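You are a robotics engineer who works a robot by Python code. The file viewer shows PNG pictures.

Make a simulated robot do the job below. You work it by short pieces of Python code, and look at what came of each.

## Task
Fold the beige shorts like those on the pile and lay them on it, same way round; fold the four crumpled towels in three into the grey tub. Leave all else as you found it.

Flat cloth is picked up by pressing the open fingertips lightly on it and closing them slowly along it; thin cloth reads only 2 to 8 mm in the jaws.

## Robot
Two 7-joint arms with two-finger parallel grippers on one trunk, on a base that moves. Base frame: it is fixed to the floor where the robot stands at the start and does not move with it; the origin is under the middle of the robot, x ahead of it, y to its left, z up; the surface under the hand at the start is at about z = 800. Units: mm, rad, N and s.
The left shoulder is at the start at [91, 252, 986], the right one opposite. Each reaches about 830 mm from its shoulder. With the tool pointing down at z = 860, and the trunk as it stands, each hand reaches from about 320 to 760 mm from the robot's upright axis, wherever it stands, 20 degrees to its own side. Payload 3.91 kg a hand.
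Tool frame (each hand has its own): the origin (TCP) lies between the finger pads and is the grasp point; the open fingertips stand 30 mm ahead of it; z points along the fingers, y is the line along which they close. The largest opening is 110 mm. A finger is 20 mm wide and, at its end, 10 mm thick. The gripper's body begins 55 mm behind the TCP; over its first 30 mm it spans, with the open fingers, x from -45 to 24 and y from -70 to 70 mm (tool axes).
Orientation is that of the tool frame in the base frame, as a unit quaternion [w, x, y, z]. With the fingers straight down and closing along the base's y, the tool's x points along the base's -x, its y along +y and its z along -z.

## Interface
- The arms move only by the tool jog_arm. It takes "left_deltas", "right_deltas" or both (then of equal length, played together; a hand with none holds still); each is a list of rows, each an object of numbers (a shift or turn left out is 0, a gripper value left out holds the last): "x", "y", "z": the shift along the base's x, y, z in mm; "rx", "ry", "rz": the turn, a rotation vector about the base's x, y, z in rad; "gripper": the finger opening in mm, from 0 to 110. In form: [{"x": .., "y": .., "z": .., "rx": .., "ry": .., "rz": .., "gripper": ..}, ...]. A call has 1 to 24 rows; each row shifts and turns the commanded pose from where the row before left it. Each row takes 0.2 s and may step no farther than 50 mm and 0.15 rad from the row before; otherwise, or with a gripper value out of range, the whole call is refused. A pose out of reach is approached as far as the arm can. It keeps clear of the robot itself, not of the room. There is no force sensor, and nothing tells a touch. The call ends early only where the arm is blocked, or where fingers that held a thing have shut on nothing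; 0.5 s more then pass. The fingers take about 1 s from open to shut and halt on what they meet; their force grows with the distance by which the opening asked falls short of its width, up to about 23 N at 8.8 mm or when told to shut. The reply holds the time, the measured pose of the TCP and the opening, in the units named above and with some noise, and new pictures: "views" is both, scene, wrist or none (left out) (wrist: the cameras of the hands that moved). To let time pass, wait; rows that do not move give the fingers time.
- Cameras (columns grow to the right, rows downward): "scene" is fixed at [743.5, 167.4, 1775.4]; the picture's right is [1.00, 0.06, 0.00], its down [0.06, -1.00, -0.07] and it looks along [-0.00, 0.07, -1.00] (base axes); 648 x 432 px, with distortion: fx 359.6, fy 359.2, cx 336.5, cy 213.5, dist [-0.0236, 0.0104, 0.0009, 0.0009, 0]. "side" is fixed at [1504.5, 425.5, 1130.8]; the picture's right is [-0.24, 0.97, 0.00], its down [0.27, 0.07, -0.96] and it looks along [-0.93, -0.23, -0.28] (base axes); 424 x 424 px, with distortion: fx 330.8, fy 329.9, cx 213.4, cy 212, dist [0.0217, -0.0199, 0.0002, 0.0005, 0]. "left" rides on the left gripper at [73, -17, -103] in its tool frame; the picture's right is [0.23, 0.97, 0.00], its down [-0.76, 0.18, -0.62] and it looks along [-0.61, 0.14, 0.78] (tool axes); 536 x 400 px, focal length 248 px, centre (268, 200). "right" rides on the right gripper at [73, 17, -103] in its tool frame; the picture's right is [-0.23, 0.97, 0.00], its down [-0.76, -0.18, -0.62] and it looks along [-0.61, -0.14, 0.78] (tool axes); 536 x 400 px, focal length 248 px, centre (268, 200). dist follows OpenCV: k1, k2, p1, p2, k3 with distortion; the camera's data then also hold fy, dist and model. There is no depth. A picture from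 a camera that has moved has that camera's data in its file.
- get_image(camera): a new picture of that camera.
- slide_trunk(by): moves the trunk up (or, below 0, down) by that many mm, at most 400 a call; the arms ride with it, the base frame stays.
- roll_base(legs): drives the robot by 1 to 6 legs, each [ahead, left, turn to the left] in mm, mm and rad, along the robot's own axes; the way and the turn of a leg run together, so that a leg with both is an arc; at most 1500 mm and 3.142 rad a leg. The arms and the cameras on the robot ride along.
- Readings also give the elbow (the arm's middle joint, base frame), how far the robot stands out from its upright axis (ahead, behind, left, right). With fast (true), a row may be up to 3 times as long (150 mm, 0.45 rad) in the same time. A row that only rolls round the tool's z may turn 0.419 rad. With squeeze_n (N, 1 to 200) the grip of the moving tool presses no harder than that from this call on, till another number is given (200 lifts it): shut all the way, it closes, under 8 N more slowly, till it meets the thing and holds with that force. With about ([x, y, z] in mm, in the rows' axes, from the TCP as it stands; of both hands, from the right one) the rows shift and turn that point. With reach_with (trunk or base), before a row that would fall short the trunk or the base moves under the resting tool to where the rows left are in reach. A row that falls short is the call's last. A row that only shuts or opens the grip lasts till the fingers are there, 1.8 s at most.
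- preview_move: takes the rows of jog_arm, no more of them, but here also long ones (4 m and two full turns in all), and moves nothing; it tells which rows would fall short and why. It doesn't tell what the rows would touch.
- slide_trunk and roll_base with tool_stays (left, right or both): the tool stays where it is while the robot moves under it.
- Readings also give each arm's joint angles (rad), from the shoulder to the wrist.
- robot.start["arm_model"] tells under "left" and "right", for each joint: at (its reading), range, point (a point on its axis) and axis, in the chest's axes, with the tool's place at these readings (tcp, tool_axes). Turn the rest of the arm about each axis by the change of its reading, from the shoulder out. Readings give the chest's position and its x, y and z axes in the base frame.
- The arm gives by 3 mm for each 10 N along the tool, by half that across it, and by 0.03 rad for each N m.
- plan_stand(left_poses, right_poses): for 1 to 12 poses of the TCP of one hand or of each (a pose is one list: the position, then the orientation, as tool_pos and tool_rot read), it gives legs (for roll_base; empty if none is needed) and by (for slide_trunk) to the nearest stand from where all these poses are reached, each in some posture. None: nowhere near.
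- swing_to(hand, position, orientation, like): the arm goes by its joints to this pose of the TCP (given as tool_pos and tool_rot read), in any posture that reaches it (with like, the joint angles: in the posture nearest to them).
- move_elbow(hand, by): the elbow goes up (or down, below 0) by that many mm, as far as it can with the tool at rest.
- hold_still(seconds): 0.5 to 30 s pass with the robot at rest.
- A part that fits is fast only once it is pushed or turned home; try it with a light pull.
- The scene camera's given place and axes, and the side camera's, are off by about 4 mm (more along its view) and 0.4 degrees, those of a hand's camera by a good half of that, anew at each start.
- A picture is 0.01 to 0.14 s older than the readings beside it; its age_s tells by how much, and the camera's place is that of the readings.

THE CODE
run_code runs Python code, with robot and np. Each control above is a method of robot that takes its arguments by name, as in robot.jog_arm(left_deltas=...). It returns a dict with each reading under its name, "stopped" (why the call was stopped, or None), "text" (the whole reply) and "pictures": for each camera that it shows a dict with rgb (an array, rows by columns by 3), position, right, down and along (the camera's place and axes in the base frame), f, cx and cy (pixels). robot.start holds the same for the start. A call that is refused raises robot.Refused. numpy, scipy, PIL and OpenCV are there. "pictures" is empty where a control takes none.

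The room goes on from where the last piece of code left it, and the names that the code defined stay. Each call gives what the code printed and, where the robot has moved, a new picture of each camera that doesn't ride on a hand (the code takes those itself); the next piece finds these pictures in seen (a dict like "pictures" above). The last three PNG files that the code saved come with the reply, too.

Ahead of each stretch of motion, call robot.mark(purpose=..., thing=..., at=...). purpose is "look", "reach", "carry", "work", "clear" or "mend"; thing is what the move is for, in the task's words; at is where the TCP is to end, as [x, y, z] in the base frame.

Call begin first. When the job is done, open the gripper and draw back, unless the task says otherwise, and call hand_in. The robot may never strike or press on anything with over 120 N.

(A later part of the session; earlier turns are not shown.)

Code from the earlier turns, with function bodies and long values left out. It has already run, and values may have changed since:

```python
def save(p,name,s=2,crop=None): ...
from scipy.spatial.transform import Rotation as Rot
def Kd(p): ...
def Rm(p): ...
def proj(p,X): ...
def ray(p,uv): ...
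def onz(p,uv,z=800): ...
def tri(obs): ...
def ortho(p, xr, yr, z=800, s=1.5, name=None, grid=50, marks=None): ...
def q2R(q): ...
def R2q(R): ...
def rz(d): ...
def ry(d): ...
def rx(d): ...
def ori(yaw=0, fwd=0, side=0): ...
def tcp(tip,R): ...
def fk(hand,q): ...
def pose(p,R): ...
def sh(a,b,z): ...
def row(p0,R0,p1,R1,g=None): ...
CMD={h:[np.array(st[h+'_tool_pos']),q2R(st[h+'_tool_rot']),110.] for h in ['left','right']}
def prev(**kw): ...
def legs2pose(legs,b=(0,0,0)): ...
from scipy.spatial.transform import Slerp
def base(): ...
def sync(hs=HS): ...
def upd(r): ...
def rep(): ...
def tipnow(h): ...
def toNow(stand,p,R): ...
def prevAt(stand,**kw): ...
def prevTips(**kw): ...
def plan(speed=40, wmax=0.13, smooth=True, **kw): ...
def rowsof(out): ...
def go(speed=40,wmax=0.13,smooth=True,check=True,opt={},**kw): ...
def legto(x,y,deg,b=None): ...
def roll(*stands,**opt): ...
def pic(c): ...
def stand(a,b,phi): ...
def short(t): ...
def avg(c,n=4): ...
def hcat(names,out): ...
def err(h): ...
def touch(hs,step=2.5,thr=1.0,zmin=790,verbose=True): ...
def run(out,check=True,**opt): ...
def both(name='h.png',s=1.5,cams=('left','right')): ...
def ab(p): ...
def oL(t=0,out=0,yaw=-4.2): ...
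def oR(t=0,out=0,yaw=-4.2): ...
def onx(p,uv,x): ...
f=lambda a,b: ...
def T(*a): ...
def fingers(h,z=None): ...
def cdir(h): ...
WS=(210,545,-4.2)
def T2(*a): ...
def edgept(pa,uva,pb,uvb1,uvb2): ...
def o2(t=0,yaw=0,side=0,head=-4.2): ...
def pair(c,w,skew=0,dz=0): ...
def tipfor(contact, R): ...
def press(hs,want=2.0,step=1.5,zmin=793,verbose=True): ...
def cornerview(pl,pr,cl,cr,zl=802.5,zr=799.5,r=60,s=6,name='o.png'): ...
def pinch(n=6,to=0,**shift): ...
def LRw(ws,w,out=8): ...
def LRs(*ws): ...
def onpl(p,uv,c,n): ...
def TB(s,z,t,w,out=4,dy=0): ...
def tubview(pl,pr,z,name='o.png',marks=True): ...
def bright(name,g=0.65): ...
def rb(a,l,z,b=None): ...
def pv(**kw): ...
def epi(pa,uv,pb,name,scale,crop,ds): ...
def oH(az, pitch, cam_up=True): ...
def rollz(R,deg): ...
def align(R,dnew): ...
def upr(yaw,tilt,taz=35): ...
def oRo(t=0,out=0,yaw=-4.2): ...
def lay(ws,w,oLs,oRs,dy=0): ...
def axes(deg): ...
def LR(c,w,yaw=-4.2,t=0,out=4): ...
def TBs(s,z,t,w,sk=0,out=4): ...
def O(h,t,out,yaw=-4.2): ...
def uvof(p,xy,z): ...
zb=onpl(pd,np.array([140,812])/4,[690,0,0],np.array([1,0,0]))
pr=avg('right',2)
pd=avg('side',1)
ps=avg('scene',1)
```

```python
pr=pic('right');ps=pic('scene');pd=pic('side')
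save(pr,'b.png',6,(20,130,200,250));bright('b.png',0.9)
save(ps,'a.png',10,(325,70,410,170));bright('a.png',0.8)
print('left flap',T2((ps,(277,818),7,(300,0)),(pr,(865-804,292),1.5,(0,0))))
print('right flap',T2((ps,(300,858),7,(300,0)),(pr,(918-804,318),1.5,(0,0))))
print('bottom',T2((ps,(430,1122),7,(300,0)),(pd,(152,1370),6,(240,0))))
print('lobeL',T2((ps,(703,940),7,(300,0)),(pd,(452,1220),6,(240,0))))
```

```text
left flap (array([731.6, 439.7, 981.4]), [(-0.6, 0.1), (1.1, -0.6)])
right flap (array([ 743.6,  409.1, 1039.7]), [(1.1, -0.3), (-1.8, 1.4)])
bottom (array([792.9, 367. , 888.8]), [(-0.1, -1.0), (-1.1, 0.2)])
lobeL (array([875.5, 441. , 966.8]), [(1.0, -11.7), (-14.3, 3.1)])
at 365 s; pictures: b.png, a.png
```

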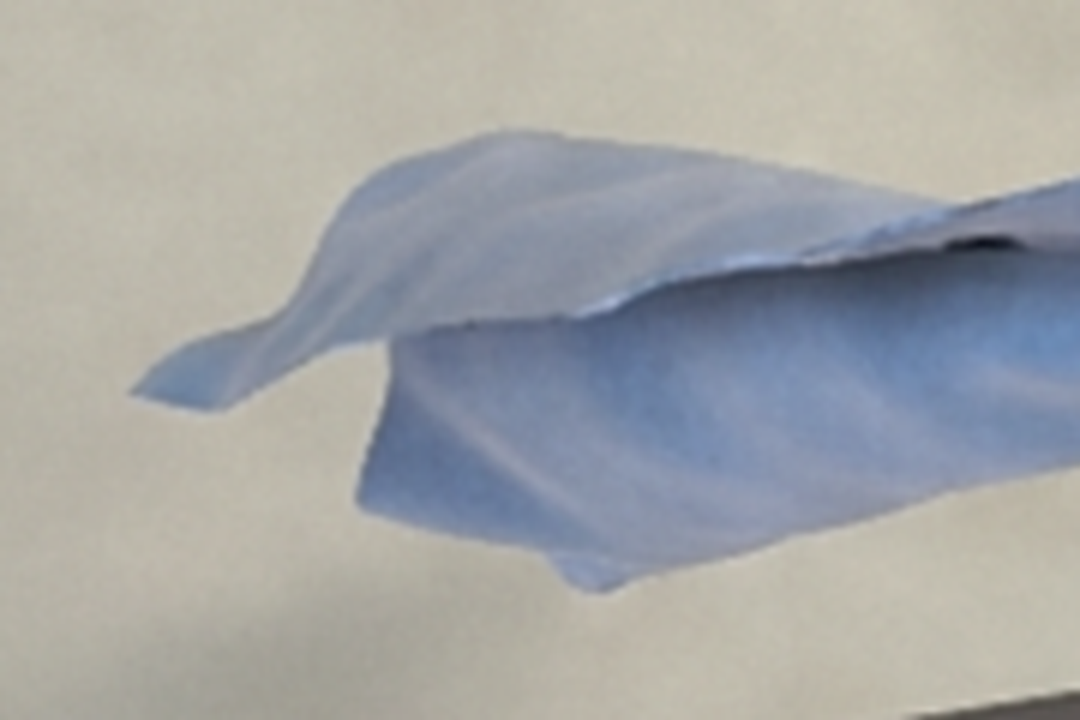

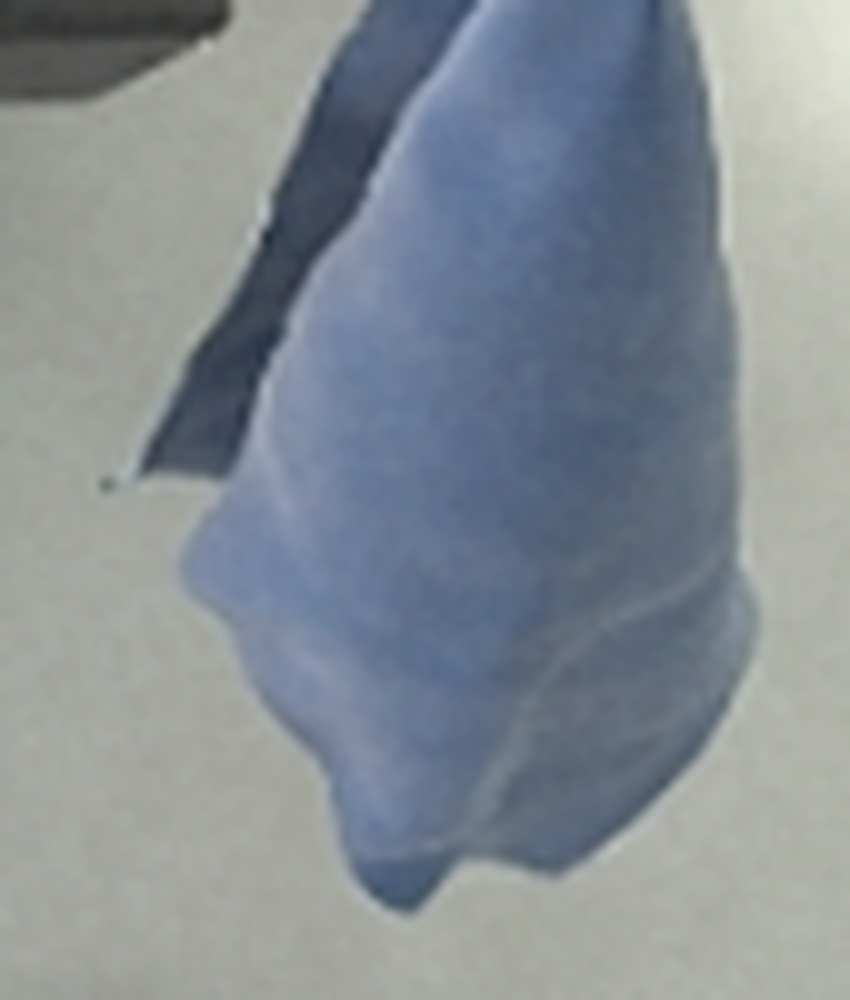

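```python
Rr=rz(-15)*oR(58,22,-4)
for a_,z_,azl,pt in [(690,1280,-25,25),(670,1285,-25,25),(690,1280,-32,25),(690,1280,-25,35)]:
    tp=rb(a_,-30,z_);K=tp+[-66,23,-339];Rg=oH(azl,pt);dd=Rg.apply([0,0,1])
    Lw=K+[0,0,12]-120*dd
    kw=dict(right=[((tp+tipnow('right'))/2,rz(-7)*oR(57,22,-4)),(tp,Rr),(tp,Rr)],left=[((Lw+tipnow('left'))/2+[-10,15,0],oH(-52,33)),(Lw,Rg),(K+[0,0,12]+22*dd,Rg)])
    print(a_,z_,azl,pt,np.round(K),pv(**kw))
```

```text
690 1280 -25 25 [827. 480. 941.] (12, 'every row is in reach')
670 1285 -25 25 [807. 482. 946.] (12, 'every row is in reach')
690 1280 -32 25 [827. 480. 941.] (11, 'every row is in reach')
690 1280 -25 35 [827. 480. 941.] (12, 'every row is in reach')
at 365 s; pictures: scene, side
```

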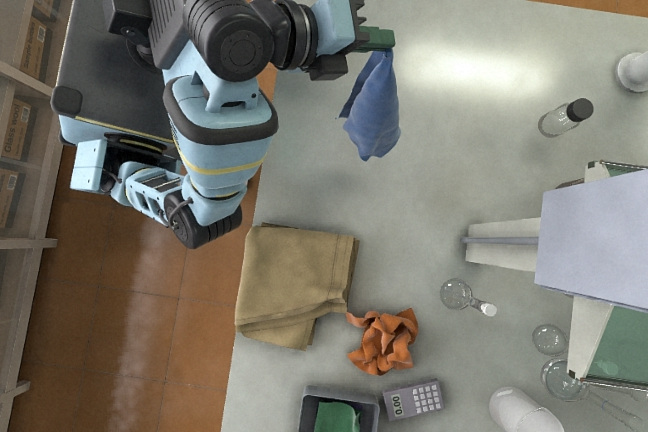

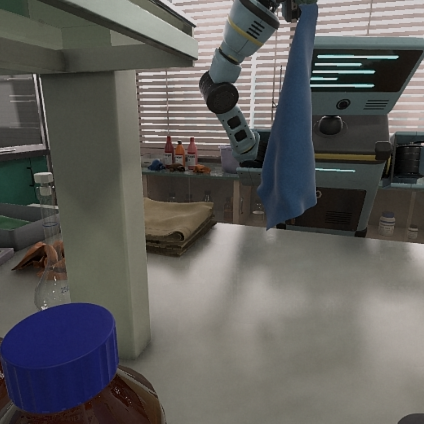

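```python
tp=rb(675,-30,1229);K=tp+[-66,23,-339];Rg=oH(-24,26);dd=Rg.apply([0,0,1]);Lw=K+[0,0,12]-115*dd
Rr=rz(-15)*oR(54,22,-4)
robot.mark(purpose='reach',thing='blue towel',at=list(K-8*dd+[0,0,12]))
kw=dict(speed=[26,26,10],right=[((tp+tipnow('right'))/2+[10,0,5],rz(-7)*oR(55,22,-4)),(tp+[0,0,18],Rr),(tp,Rr)],left=[((Lw+tipnow('left'))/2+[-10,15,5],oH(-52,34)),(Lw+[-6,6,8],oH(-28,27)),(Lw,Rg,40)])
n_,t_=pv(**kw);print(n_,t_)
if 'every row' in t_:
    go(**kw);upd(robot.hold_still(seconds=0.6));rep()
    pl=avg('left',2);save(pl,'h.png',2);bright('h.png',0.8)
    pr=avg('right',2);save(pr,'b.png',4,(0,100,280,280))
    ps=avg('scene',2);save(ps,'a.png',7,(330,20,460,170));bright('a.png',0.8);pd=avg('side',2)
```

```text
11 every row is in reach
left tip [716.7 523.1 953.2] err [-0.7 -0.2  0.6] [-0.001 -0.006  0.001] gap 40.4 q [ 2.5   0.53 -1.6   2.4  -2.44  1.48  1.64] elb [617.0, 900.0, 1073.1]
right tip [ 877.9  457.9 1228.9] err [ 0.1 -0.3 -0.1] [-0.003 -0.003 -0.001] gap 2.0 q [ 2.72  0.17 -1.17  1.13 -2.01  1.51 -0.56] elb [560.8, 228.1, 1161.3]
base [206.5, 535.5, -0.07] chest [282.4, 529.8, 998.9] t 368.4 stopped None
at 370 s; pictures: scene, side, h.png, b.png, a.png
```

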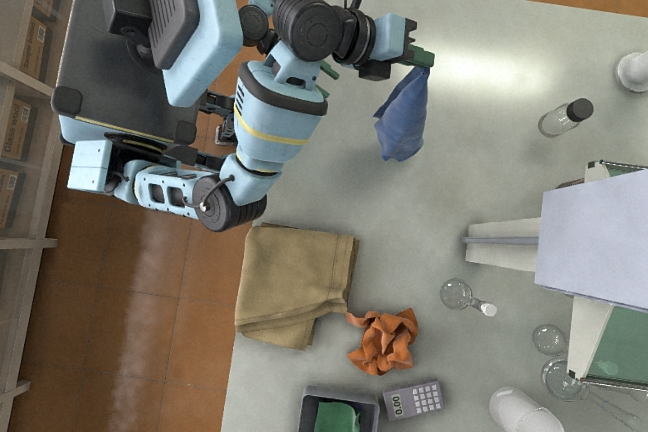

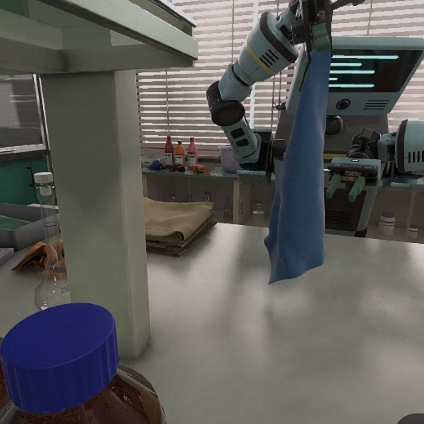

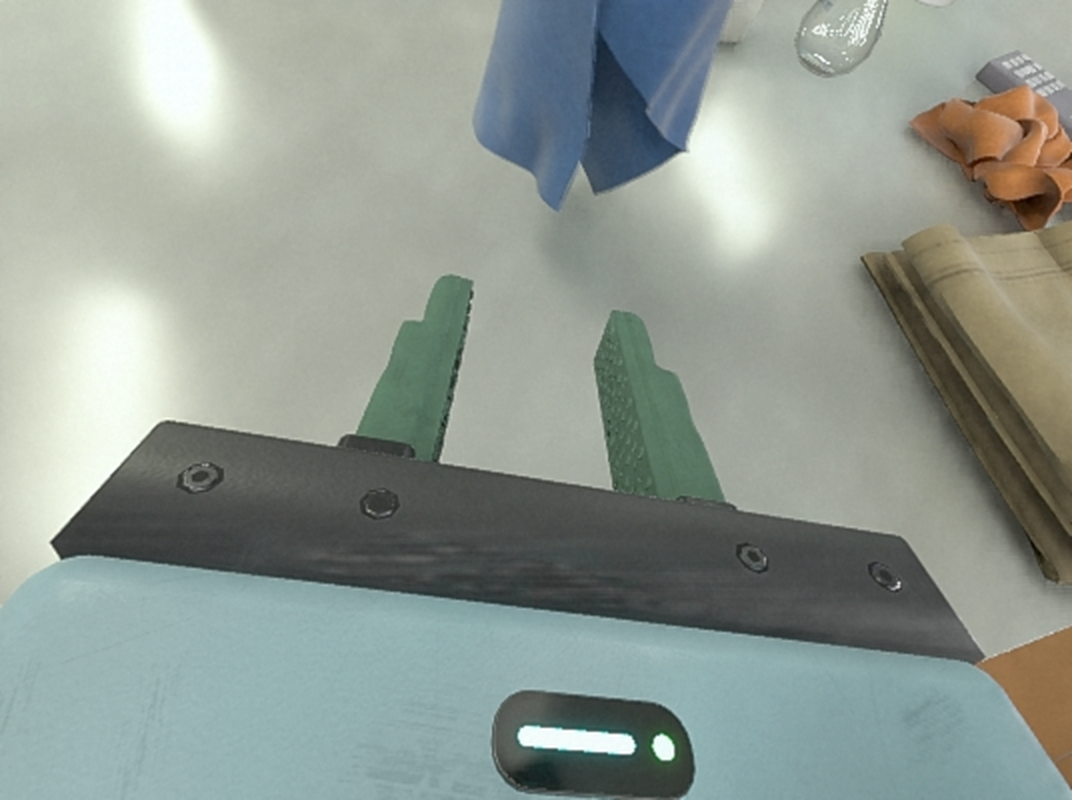

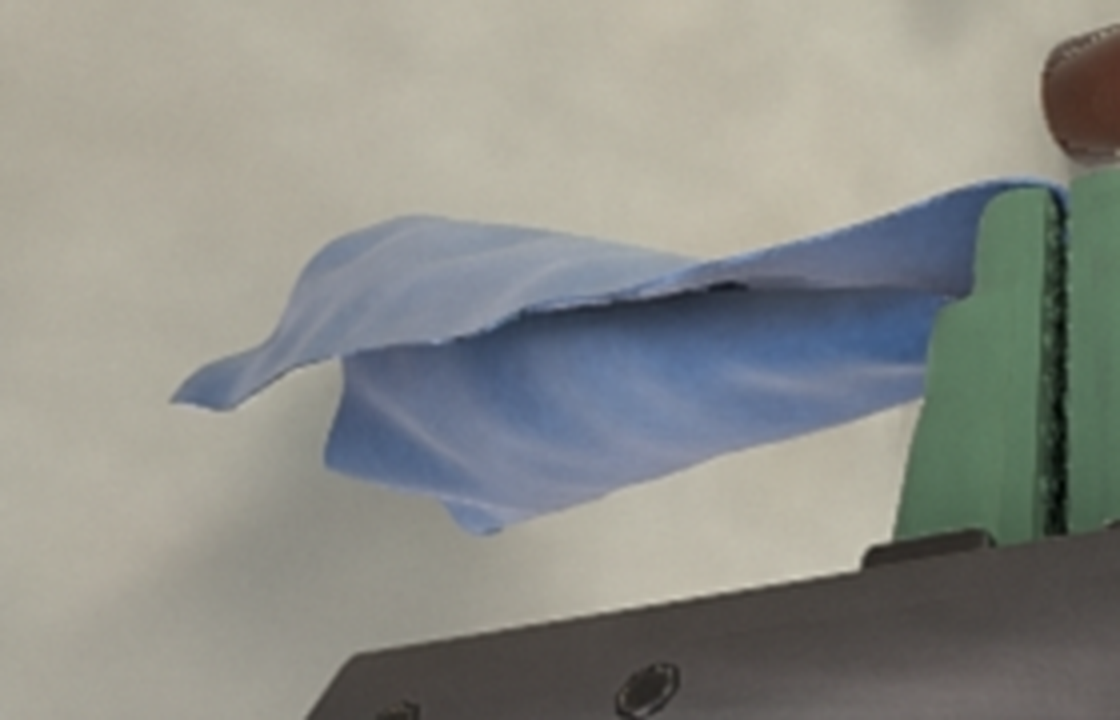

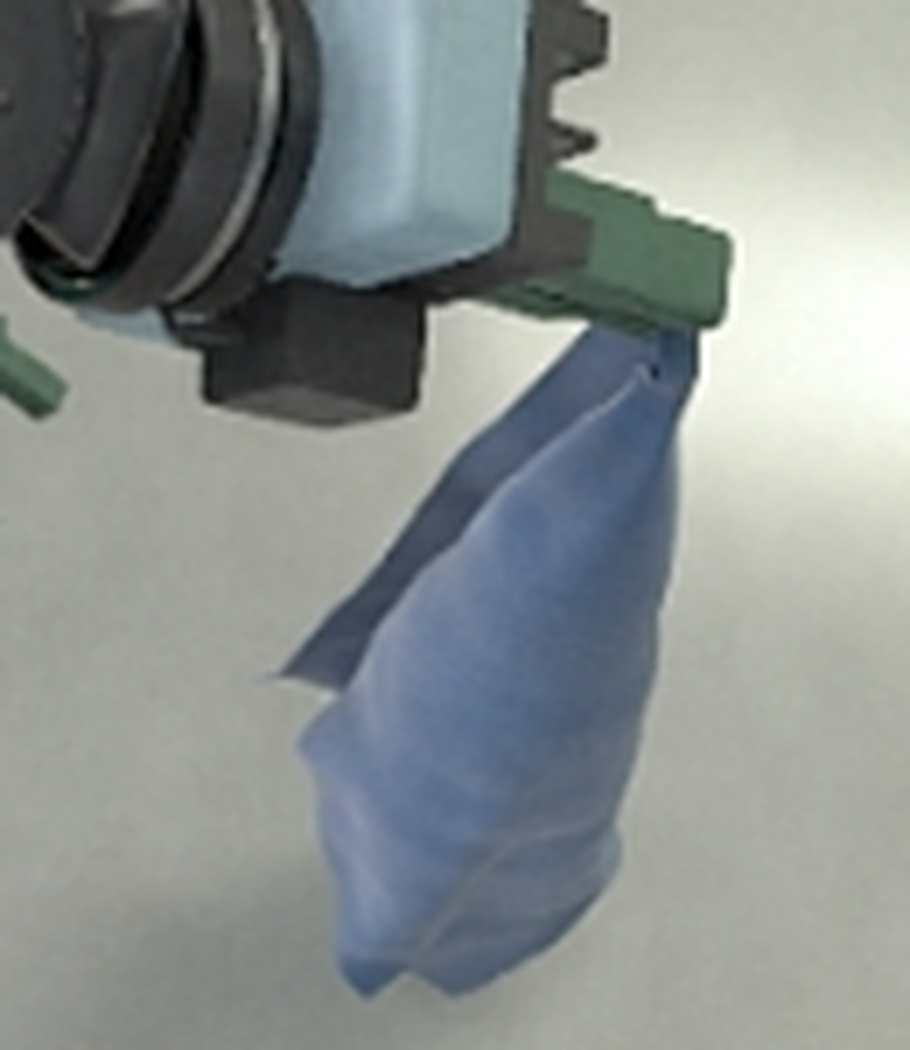

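```python
K1,e=T2((pl,(557,212),2,(0,0)),(pr,(170,403),4,(0,100)),(ps,(265,680),7,(330,20)));print(K1,e)
K1,e=T2((pl,(557,212),2,(0,0)),(pr,(170,403),4,(0,100)));print(K1,e)
print('edge1',T2((pl,(578,168),2,(0,0)),(pr,(228,409),4,(0,100))))
print('edge2',T2((pl,(590,135),2,(0,0)),(pr,(335,355),4,(0,100))))
print('low1',T2((pl,(537,180),2,(0,0)),(pr,(258,345),4,(0,100))))
print('lobe',T2((pl,(475,135),2,(0,0)),(pr,(400,215),4,(0,100))))
print(np.round(CMD['left'][1].inv().apply(K1-tipnow('left')),1))
save(pl,'a.png',7,(225,0,365,120));bright('a.png',0.7)
```

```text
[801.8 472.7 904.8] [(-0.4, 1.6), (2.6, 1.2), (0.1, -1.0)]
[800.2 475.  909.1] [(-0.9, -0.3), (0.2, 0.7)]
edge1 (array([808.4, 466.4, 926.3]), [(-1.1, -0.3), (0.2, 0.8)])
edge2 (array([837.2, 456.2, 922.9]), [(-8.5, -3.1), (0.8, 6.4)])
low1 (array([829.6, 474.8, 901.4]), [(-1.9, -0.5), (0.4, 1.4)])
lobe (array([900.1, 485.7, 872.1]), [(-2.0, -0.6), (0.5, 1.6)])
[  2.9  10.4 104.7]
at 370 s; pictures: a.png
```

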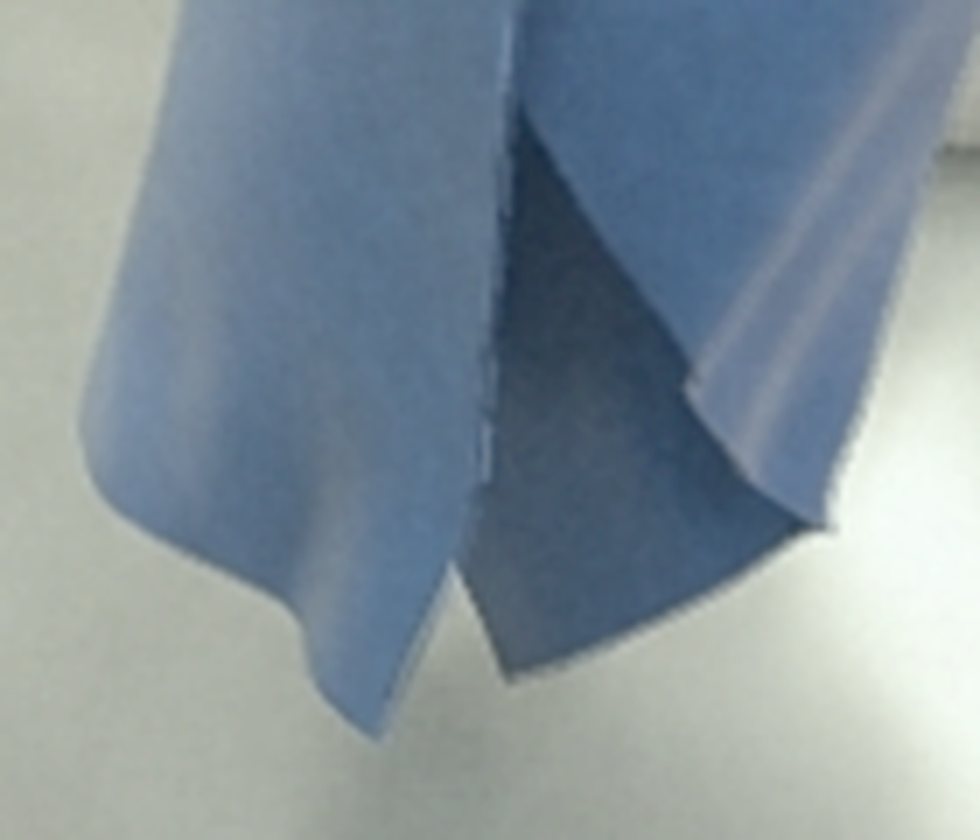

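```python
Rg=oH(-20,15);dd=Rg.apply([0,0,1]);tg=np.array([824,468.5,914.])
kw=dict(speed=[22,13],left=[(tg-45*dd,Rg,36),(tg,)])
n_,t_=pv(**kw);print(n_,t_)
if 'every row' in t_:
    go(**kw);pa=pic('left');pra=pic('right')
    pinch(n=4,to=0,left=[0,0,0]);rep();pb=pic('left')
    save(np.concatenate([pa['rgb'],pb['rgb']],1),'h.png',1.5);bright('h.png',0.8);save(pic('right'),'b.png',4,(0,100,280,280))
```

```text
8 every row is in reach
left tip [824.  468.1 914.6] err [ 0.  -0.3  0.6] [-0.002  0.001 -0.002] gap 2.0 q [ 2.34  0.36 -1.76  2.03 -2.86  1.34  1.7 ] elb [643.2, 845.1, 1024.9]
right tip [ 877.8  457.9 1228.9] err [-0.  -0.3 -0.1] [-0.003 -0.003 -0.001] gap 2.0 q [ 2.72  0.17 -1.17  1.13 -2.01  1.51 -0.56] elb [560.8, 228.1, 1161.3]
base [206.5, 535.5, -0.07] chest [282.4, 529.8, 998.8] t 378.9 stopped None
at 379 s; pictures: scene, side, h.png, b.png
```

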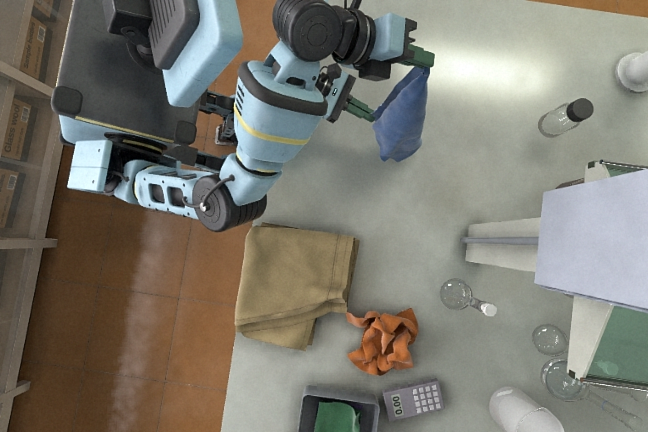

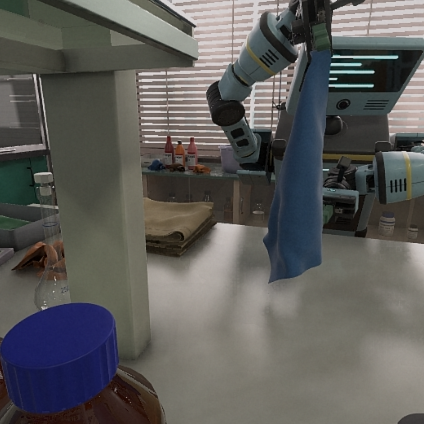

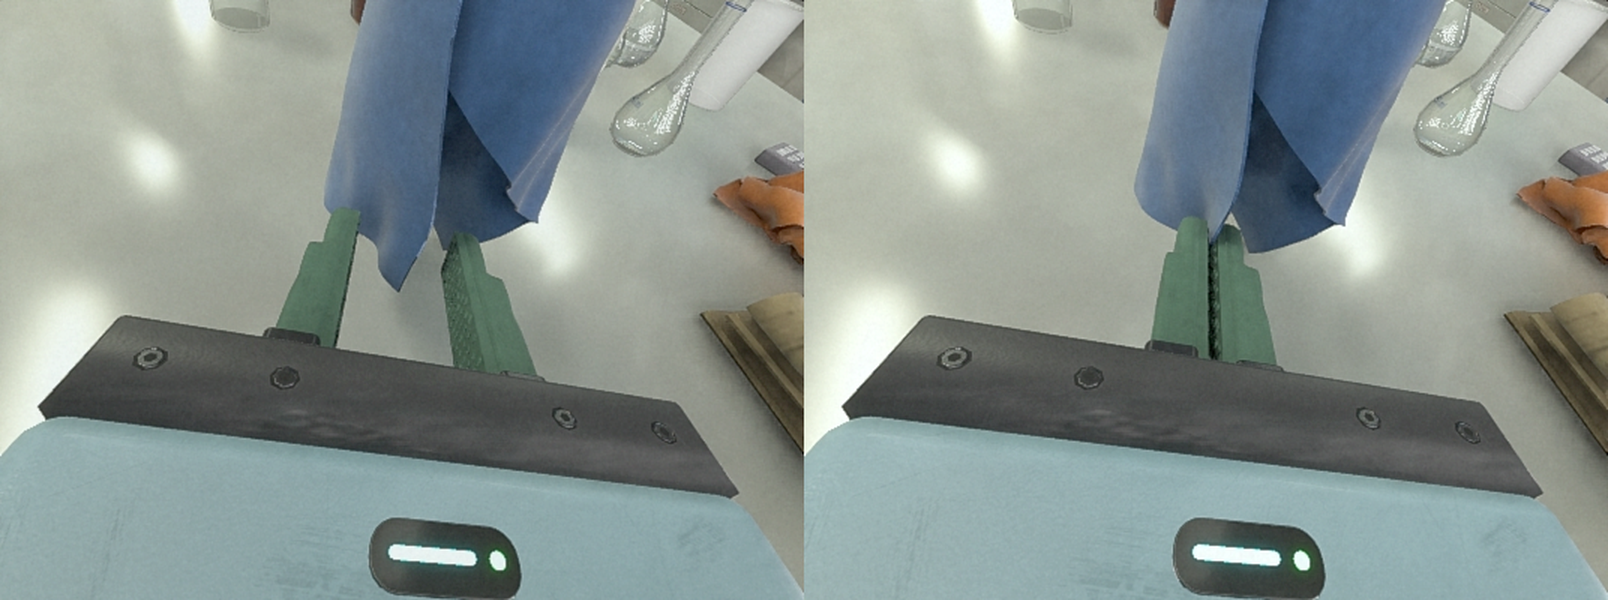

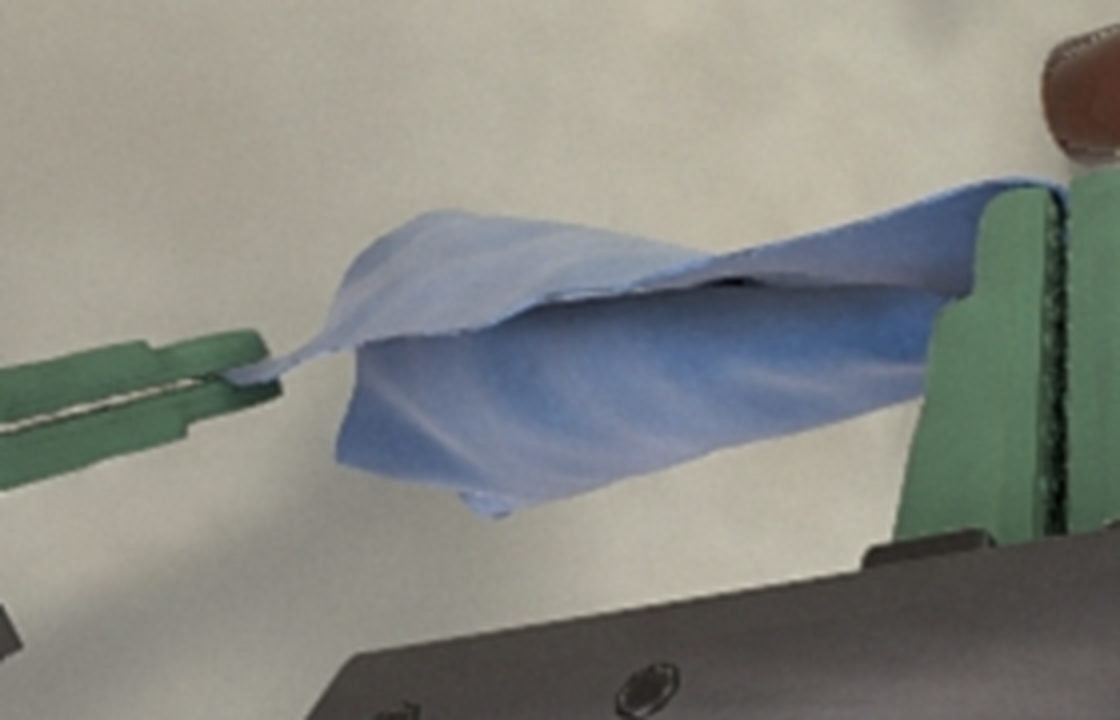

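```python
def pvp(**kw):
    a={h:[(tcp(t,R),R) for t,R in ps] for h,ps in kw.items()}
    return prev(**a)['text'][:330]
Wl=316
def spreadpose(c,yaw,t,oLft=20,oRgt=35,w=Wl):
    u_,v_=axes(yaw);c=np.array(c,float);return (c+v_*w/2,oL(t,oLft,yaw)),(c-v_*w/2,oR(t,oRgt,yaw))
for cen,yw in [((740,460),-20),((735,455),-26),((750,470),-14)]:
    u_,v_=axes(yw);c=np.array(cen+(0,),float)
    seq=[spreadpose(c+u_*150+[0,0,1085],yw,38),spreadpose(c+u_*20+[0,0,950],yw,18),spreadpose(c-u_*112+[0,0,822],yw,0,15,25)]
    pc=c+v_*59;pin=[LR(pc+[0,0,900],238,yw+45,0,4),LR(pc+[0,0,860],238,yw+90,0,0),LR(pc+[0,0,800],238,yw+90,0,0),LR(pc+[0,0,950],238,yw+70,0,3),LR([780,497,1080],238,yw+30,10,5)]
    print(cen,yw,pvp(left=[a for a,b in seq+pin],right=[b for a,b in seq+pin]))
```

```text
(740, 460) -20 every row is in reach
(735, 455) -26 right hand would fall short: row 3 (row 3: joint 4 at its end (1 is at the shoulder); short by 22.0 mm and 0.035 rad; another posture of the arm reaches the last pose; with reach_with the robot looks for a place from which the rows are in reach)
(750, 470) -14 right hand would fall short: row 5, 6, 7 (row 5: the arm would meet the robot's body; short by 14.0 mm and 0.105 rad; another posture of the arm reaches the last pose; with reach_with the robot looks for a place from which the rows are in reach)
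at 379 s; pictures: scene, side
```

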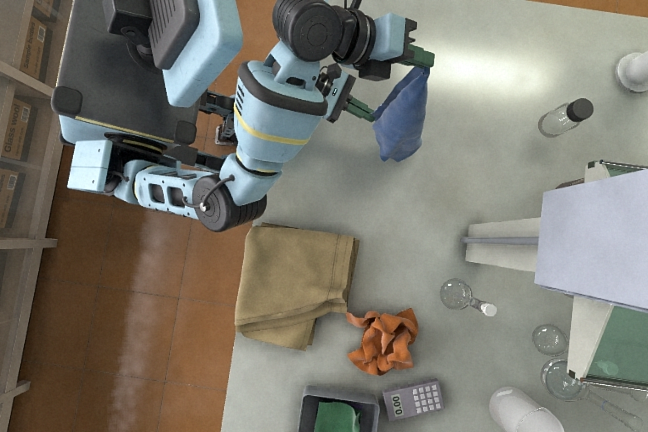

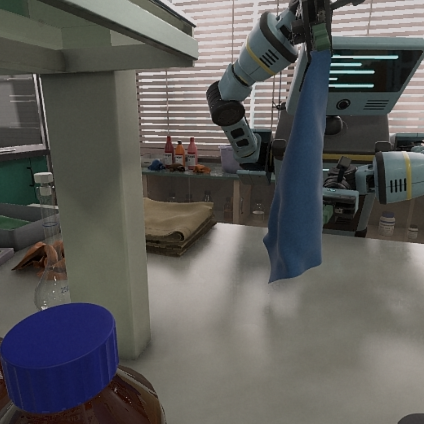

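```python
yw=-22;u_,v_=axes(yw);CB=np.array([748,462,0.])
(Lf,RLf),(Rf,RRf)=spreadpose(CB+u_*140+[0,0,1105],yw,36)
R0=tipnow('right')
rr=[R0*0.72+Rf*0.28,R0*0.36+Rf*0.64,Rf];rr[0][2]=1245;rr[1][2]=1212
rel=[(-28,128,-283),(42,243,-190),Lf-Rf]
RRs=Slerp([0,1],Rot.concatenate([CMD['right'][1],RRf]))([0.3,0.65,1]);RLs=Slerp([0,1],Rot.concatenate([CMD['left'][1],RLf]))([0.25,0.6,1])
kw=dict(speed=30,right=[(rr[i],RRs[i]) for i in range(3)],left=[(rr[i]+rel[i],RLs[i]) for i in range(3)])
n_,t_=pv(**kw);print(n_,t_)
if 'every row' in t_:
    robot.mark(purpose='work',thing='blue towel',at=list((Lf+Rf)/2+[-15,5,22]))
    go(**kw);rep()
    pd=avg('side',2);save(pd,'side.png',4,(170,70,424,310));bright('side.png',0.7);ps_=both('h.png',1.5)
```

```text
13 every row is in reach
left tip [ 935.5  554.7 1104.5] err [-1.4 -1.3 -0.5] [ 0.001  0.001 -0.008] gap 2.0 q [ 2.68  0.26 -1.55  0.77 -1.13  1.32 -1.42] elb [612.8, 813.0, 1139.0]
right tip [ 819.1  263.  1105.4] err [ 0.6 -0.2  0.4] [-0.     0.003  0.008] gap 2.0 q [ 2.34  0.8  -0.92  1.63 -1.65  1.5  -0.64] elb [505.9, 37.0, 1038.9]
base [206.5, 535.4, -0.07] chest [282.3, 529.8, 999.2] t 382.0 stopped None
at 383 s; pictures: scene, side, side.png, h.png
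```

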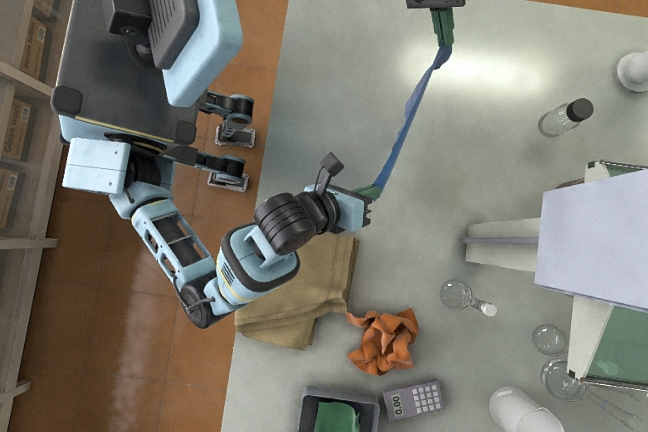

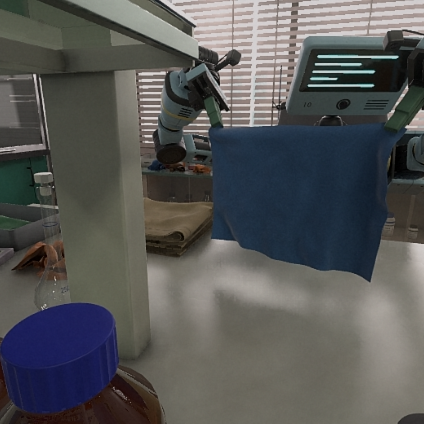

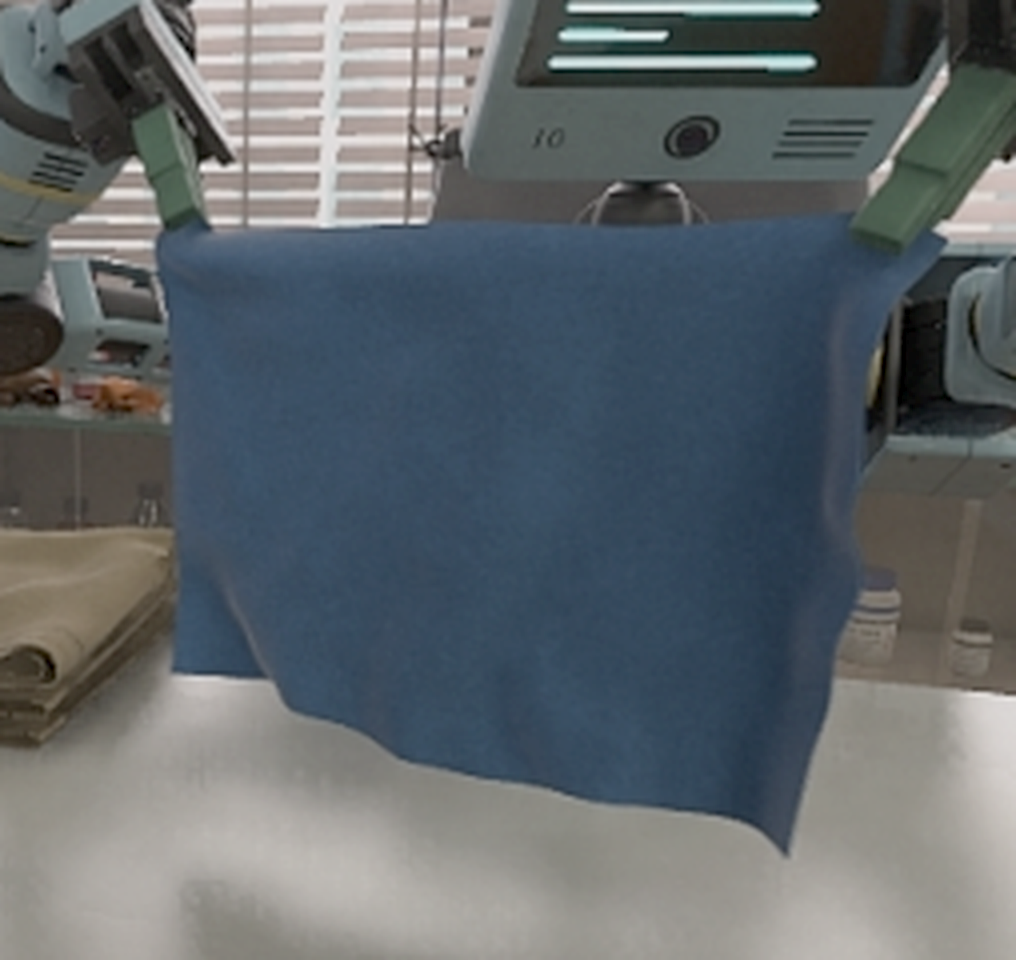

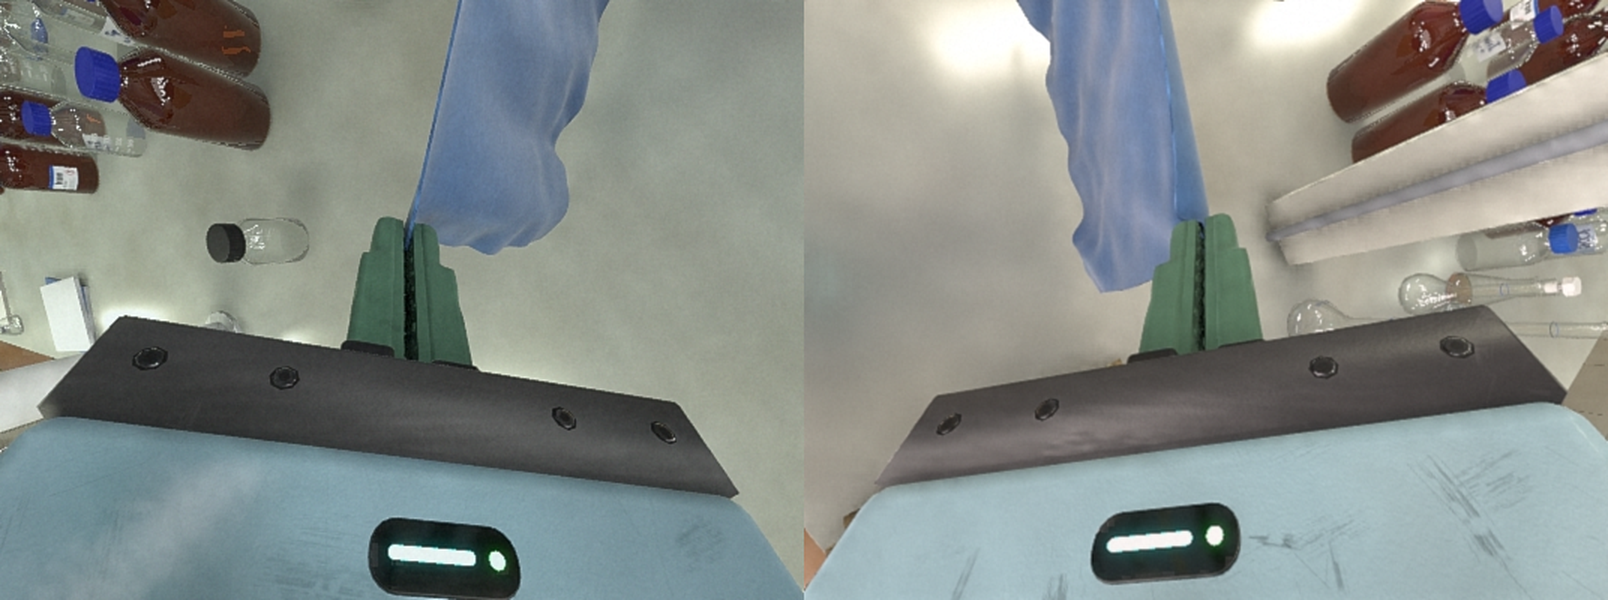

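```python
Wl=313
cc=(tipnow('left')+tipnow('right'))/2
for nm,uv in [('CR',(174,673)),('CM',(500,783)),('CL',(789,858))]: print(nm,np.round(onpl(pd,np.array(uv)/4+[170,70],cc,u_),1))
seq=[spreadpose(CB+u_*s_+[0,0,z_],yw,t_,ol,orr,Wl) for s_,z_,t_,ol,orr in [(156,1080,38,20,35),(152,1062,37,20,35),(116,1040,33,20,34),(8,936,18,18,30),(-80,850,4,16,26),(-112,820,-4,15,22)]]
kw=dict(speed=[20,16,22,27,25,15],left=[a for a,b in seq],right=[b for a,b in seq])
n_,t_=pv(**kw);print(n_,t_)
if 'every row' in t_:
    robot.mark(purpose='work',thing='blue towel',at=list(CB-u_*112+[0,0,848]))
    go(**kw);rep()
    ps=avg('scene',2);ortho(ps,(500,1000),(200,730),802,1.8,'o.png',50)
    pd=pic('side');save(pd,'side.png',4,(170,180,424,330));bright('side.png',0.7);ps_=both('h.png',1.5)
```

```text
CR [815.4 255.1 863.5]
CM [889.2 437.7 849.6]
CL [938.3 559.3 850.8]
18 every row is in reach
left tip [702.1 649.  820.1] err [-0.7 -0.1  0.1] [ 0.001 -0.001  0.   ] gap 2.0 q [ 2.52  0.74 -1.84  1.86 -1.13  1.33 -0.83] elb [585.9, 964.2, 1060.8]
right tip [585.5 358.3 820.2] err [-0.  -0.6  0.2] [0.002 0.001 0.   ] gap 2.0 q [ 1.91  0.99 -1.1   2.4  -1.5   1.45  0.13] elb [458.8, -1.1, 941.2]
base [206.5, 535.5, -0.07] chest [282.4, 529.9, 999.3] t 389.0 stopped None
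at 389 s; pictures: scene, side, o.png, side.png, h.png
```

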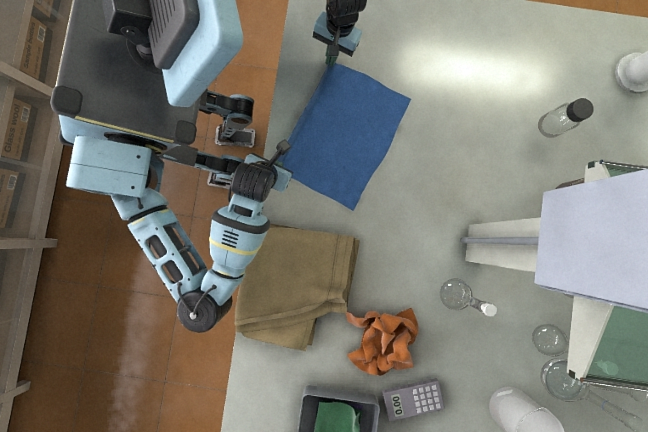

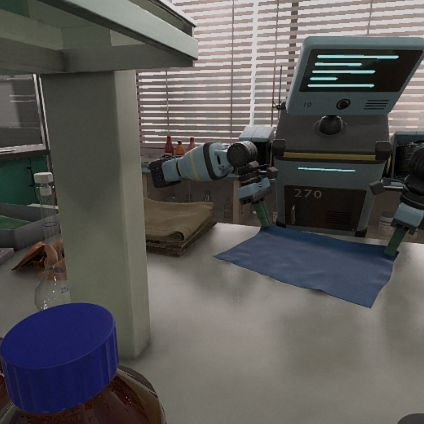

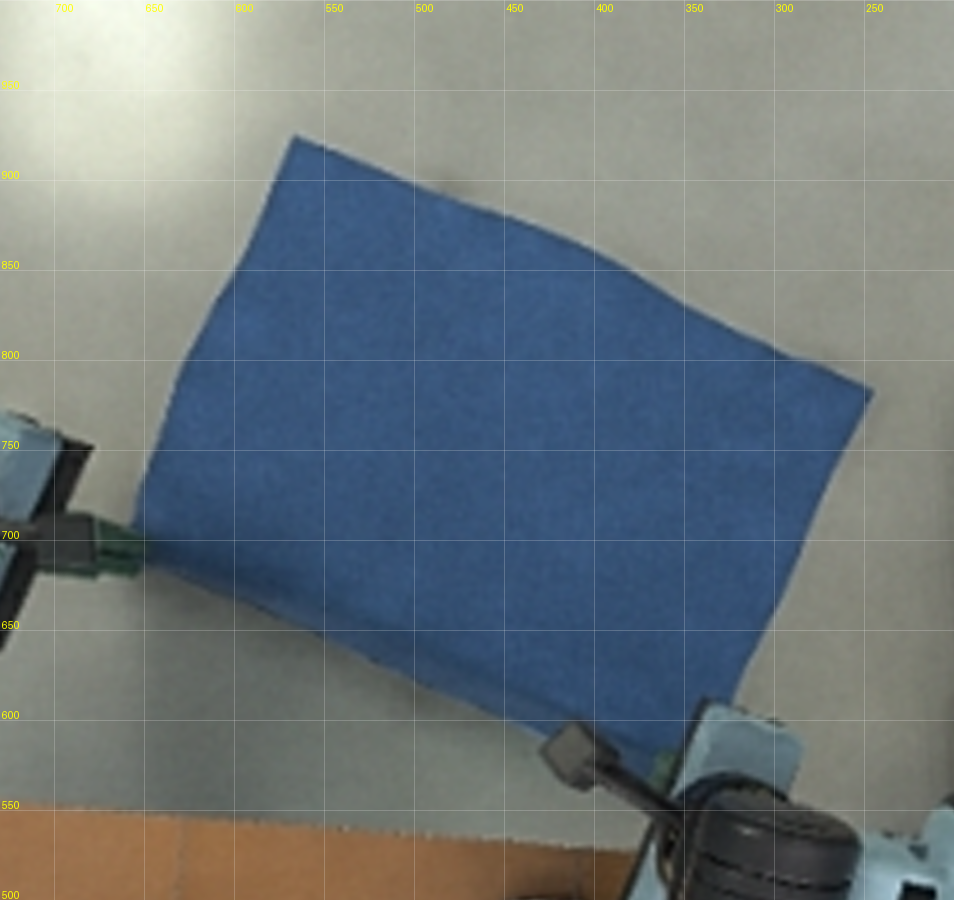

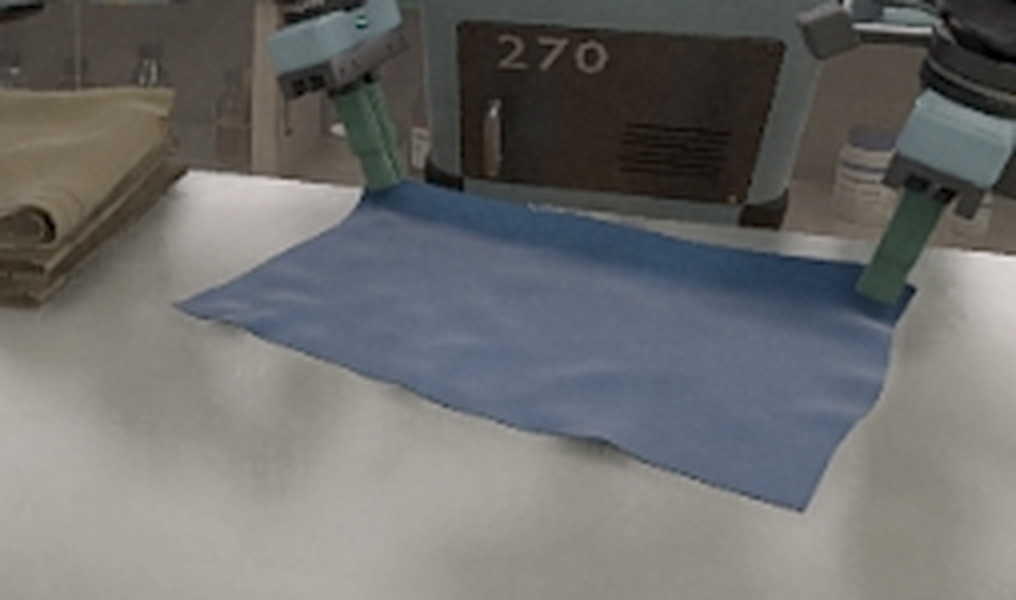

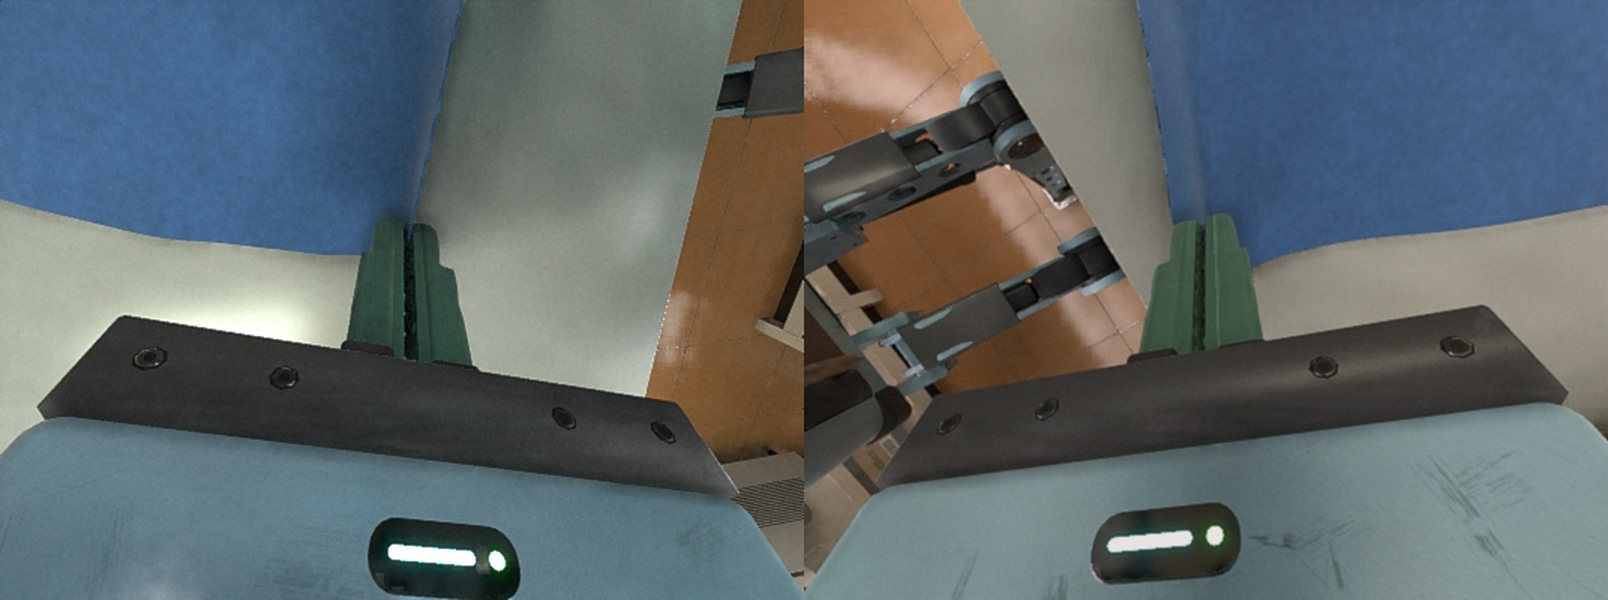

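```python
L0,R0=tipnow('left'),tipnow('right');py=66.5;u1,v1=axes(py);G=38
tR=np.array([879,466,0.]);tL=tR+v1*244
kw=dict(speed=[10,3,14],left=[(L0-u_*9+[0,0,-6],oL(-14,15,yw)),(L0-u_*13+[0,0,-4],None,20),(L0-u_*28+[0,0,34],oL(-8,12,yw+4),30)],
 right=[(R0-u_*7+[0,0,-6],oR(-9,22,yw)),(R0-u_*11+[0,0,-4],None,20),(R0-u_*16+[0,0,36],oR(-3,20,yw+4),30)])
kw2=dict(speed=[36,30,20],wmax=0.14,left=[([668,620,885],oL(0,6,15),G),(tL+[0,4,865],oL(0,0,py-10),G),(tL+[0,0,835],oL(0,0,py),G)],right=[([740,365,890],oR(0,10,15),G),(tR+[-20,-14,865],oR(0,2,py-10),G),(tR+[0,0,835],oR(0,0,py),G)])
n_,t_=pv(speed=kw['speed']+kw2['speed'],left=kw['left']+kw2['left'],right=kw['right']+kw2['right']);print(n_,t_)
if 'every row' in t_:
    robot.mark(purpose='clear',thing='blue towel',at=list((L0+R0)/2-u_*20+[0,0,62]))
    go(**kw)
    ps=pic('scene');ortho(ps,(500,1000),(200,730),802,1.8,'o3.png',50)
    robot.mark(purpose='reach',thing='blue towel',at=list((tL+tR)/2+[0,0,832]))
    go(**kw2);rep()
    ps_=both('h.png',1.5);pl,pr=ps_['left'],ps_['right']
    cornerview(pl,pr,tL+u1*40,tR+u1*40,802.5,800.5,r=110,s=3.5)
```

```text
19 every row is in reach
left tip [654.7 562.7 834.7] err [-0.5 -0.6 -0.3] [-0.    -0.    -0.003] gap 37.6 q [ 2.63  0.41 -1.83  1.96 -1.24  1.36  1.12] elb [616.1, 864.0, 1109.9]
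right tip [879.2 465.1 835.8] err [ 0.2 -1.   0.8] [0.002 0.002 0.001] gap 38.4 q [ 2.29 -0.11 -1.45  0.56 -1.62  1.7  -2.14] elb [609.9, 319.1, 1017.9]
base [206.5, 535.5, -0.07] chest [282.4, 529.8, 998.7] t 393.8 stopped None
at 394 s; pictures: scene, side, o3.png, h.png, o.png
```

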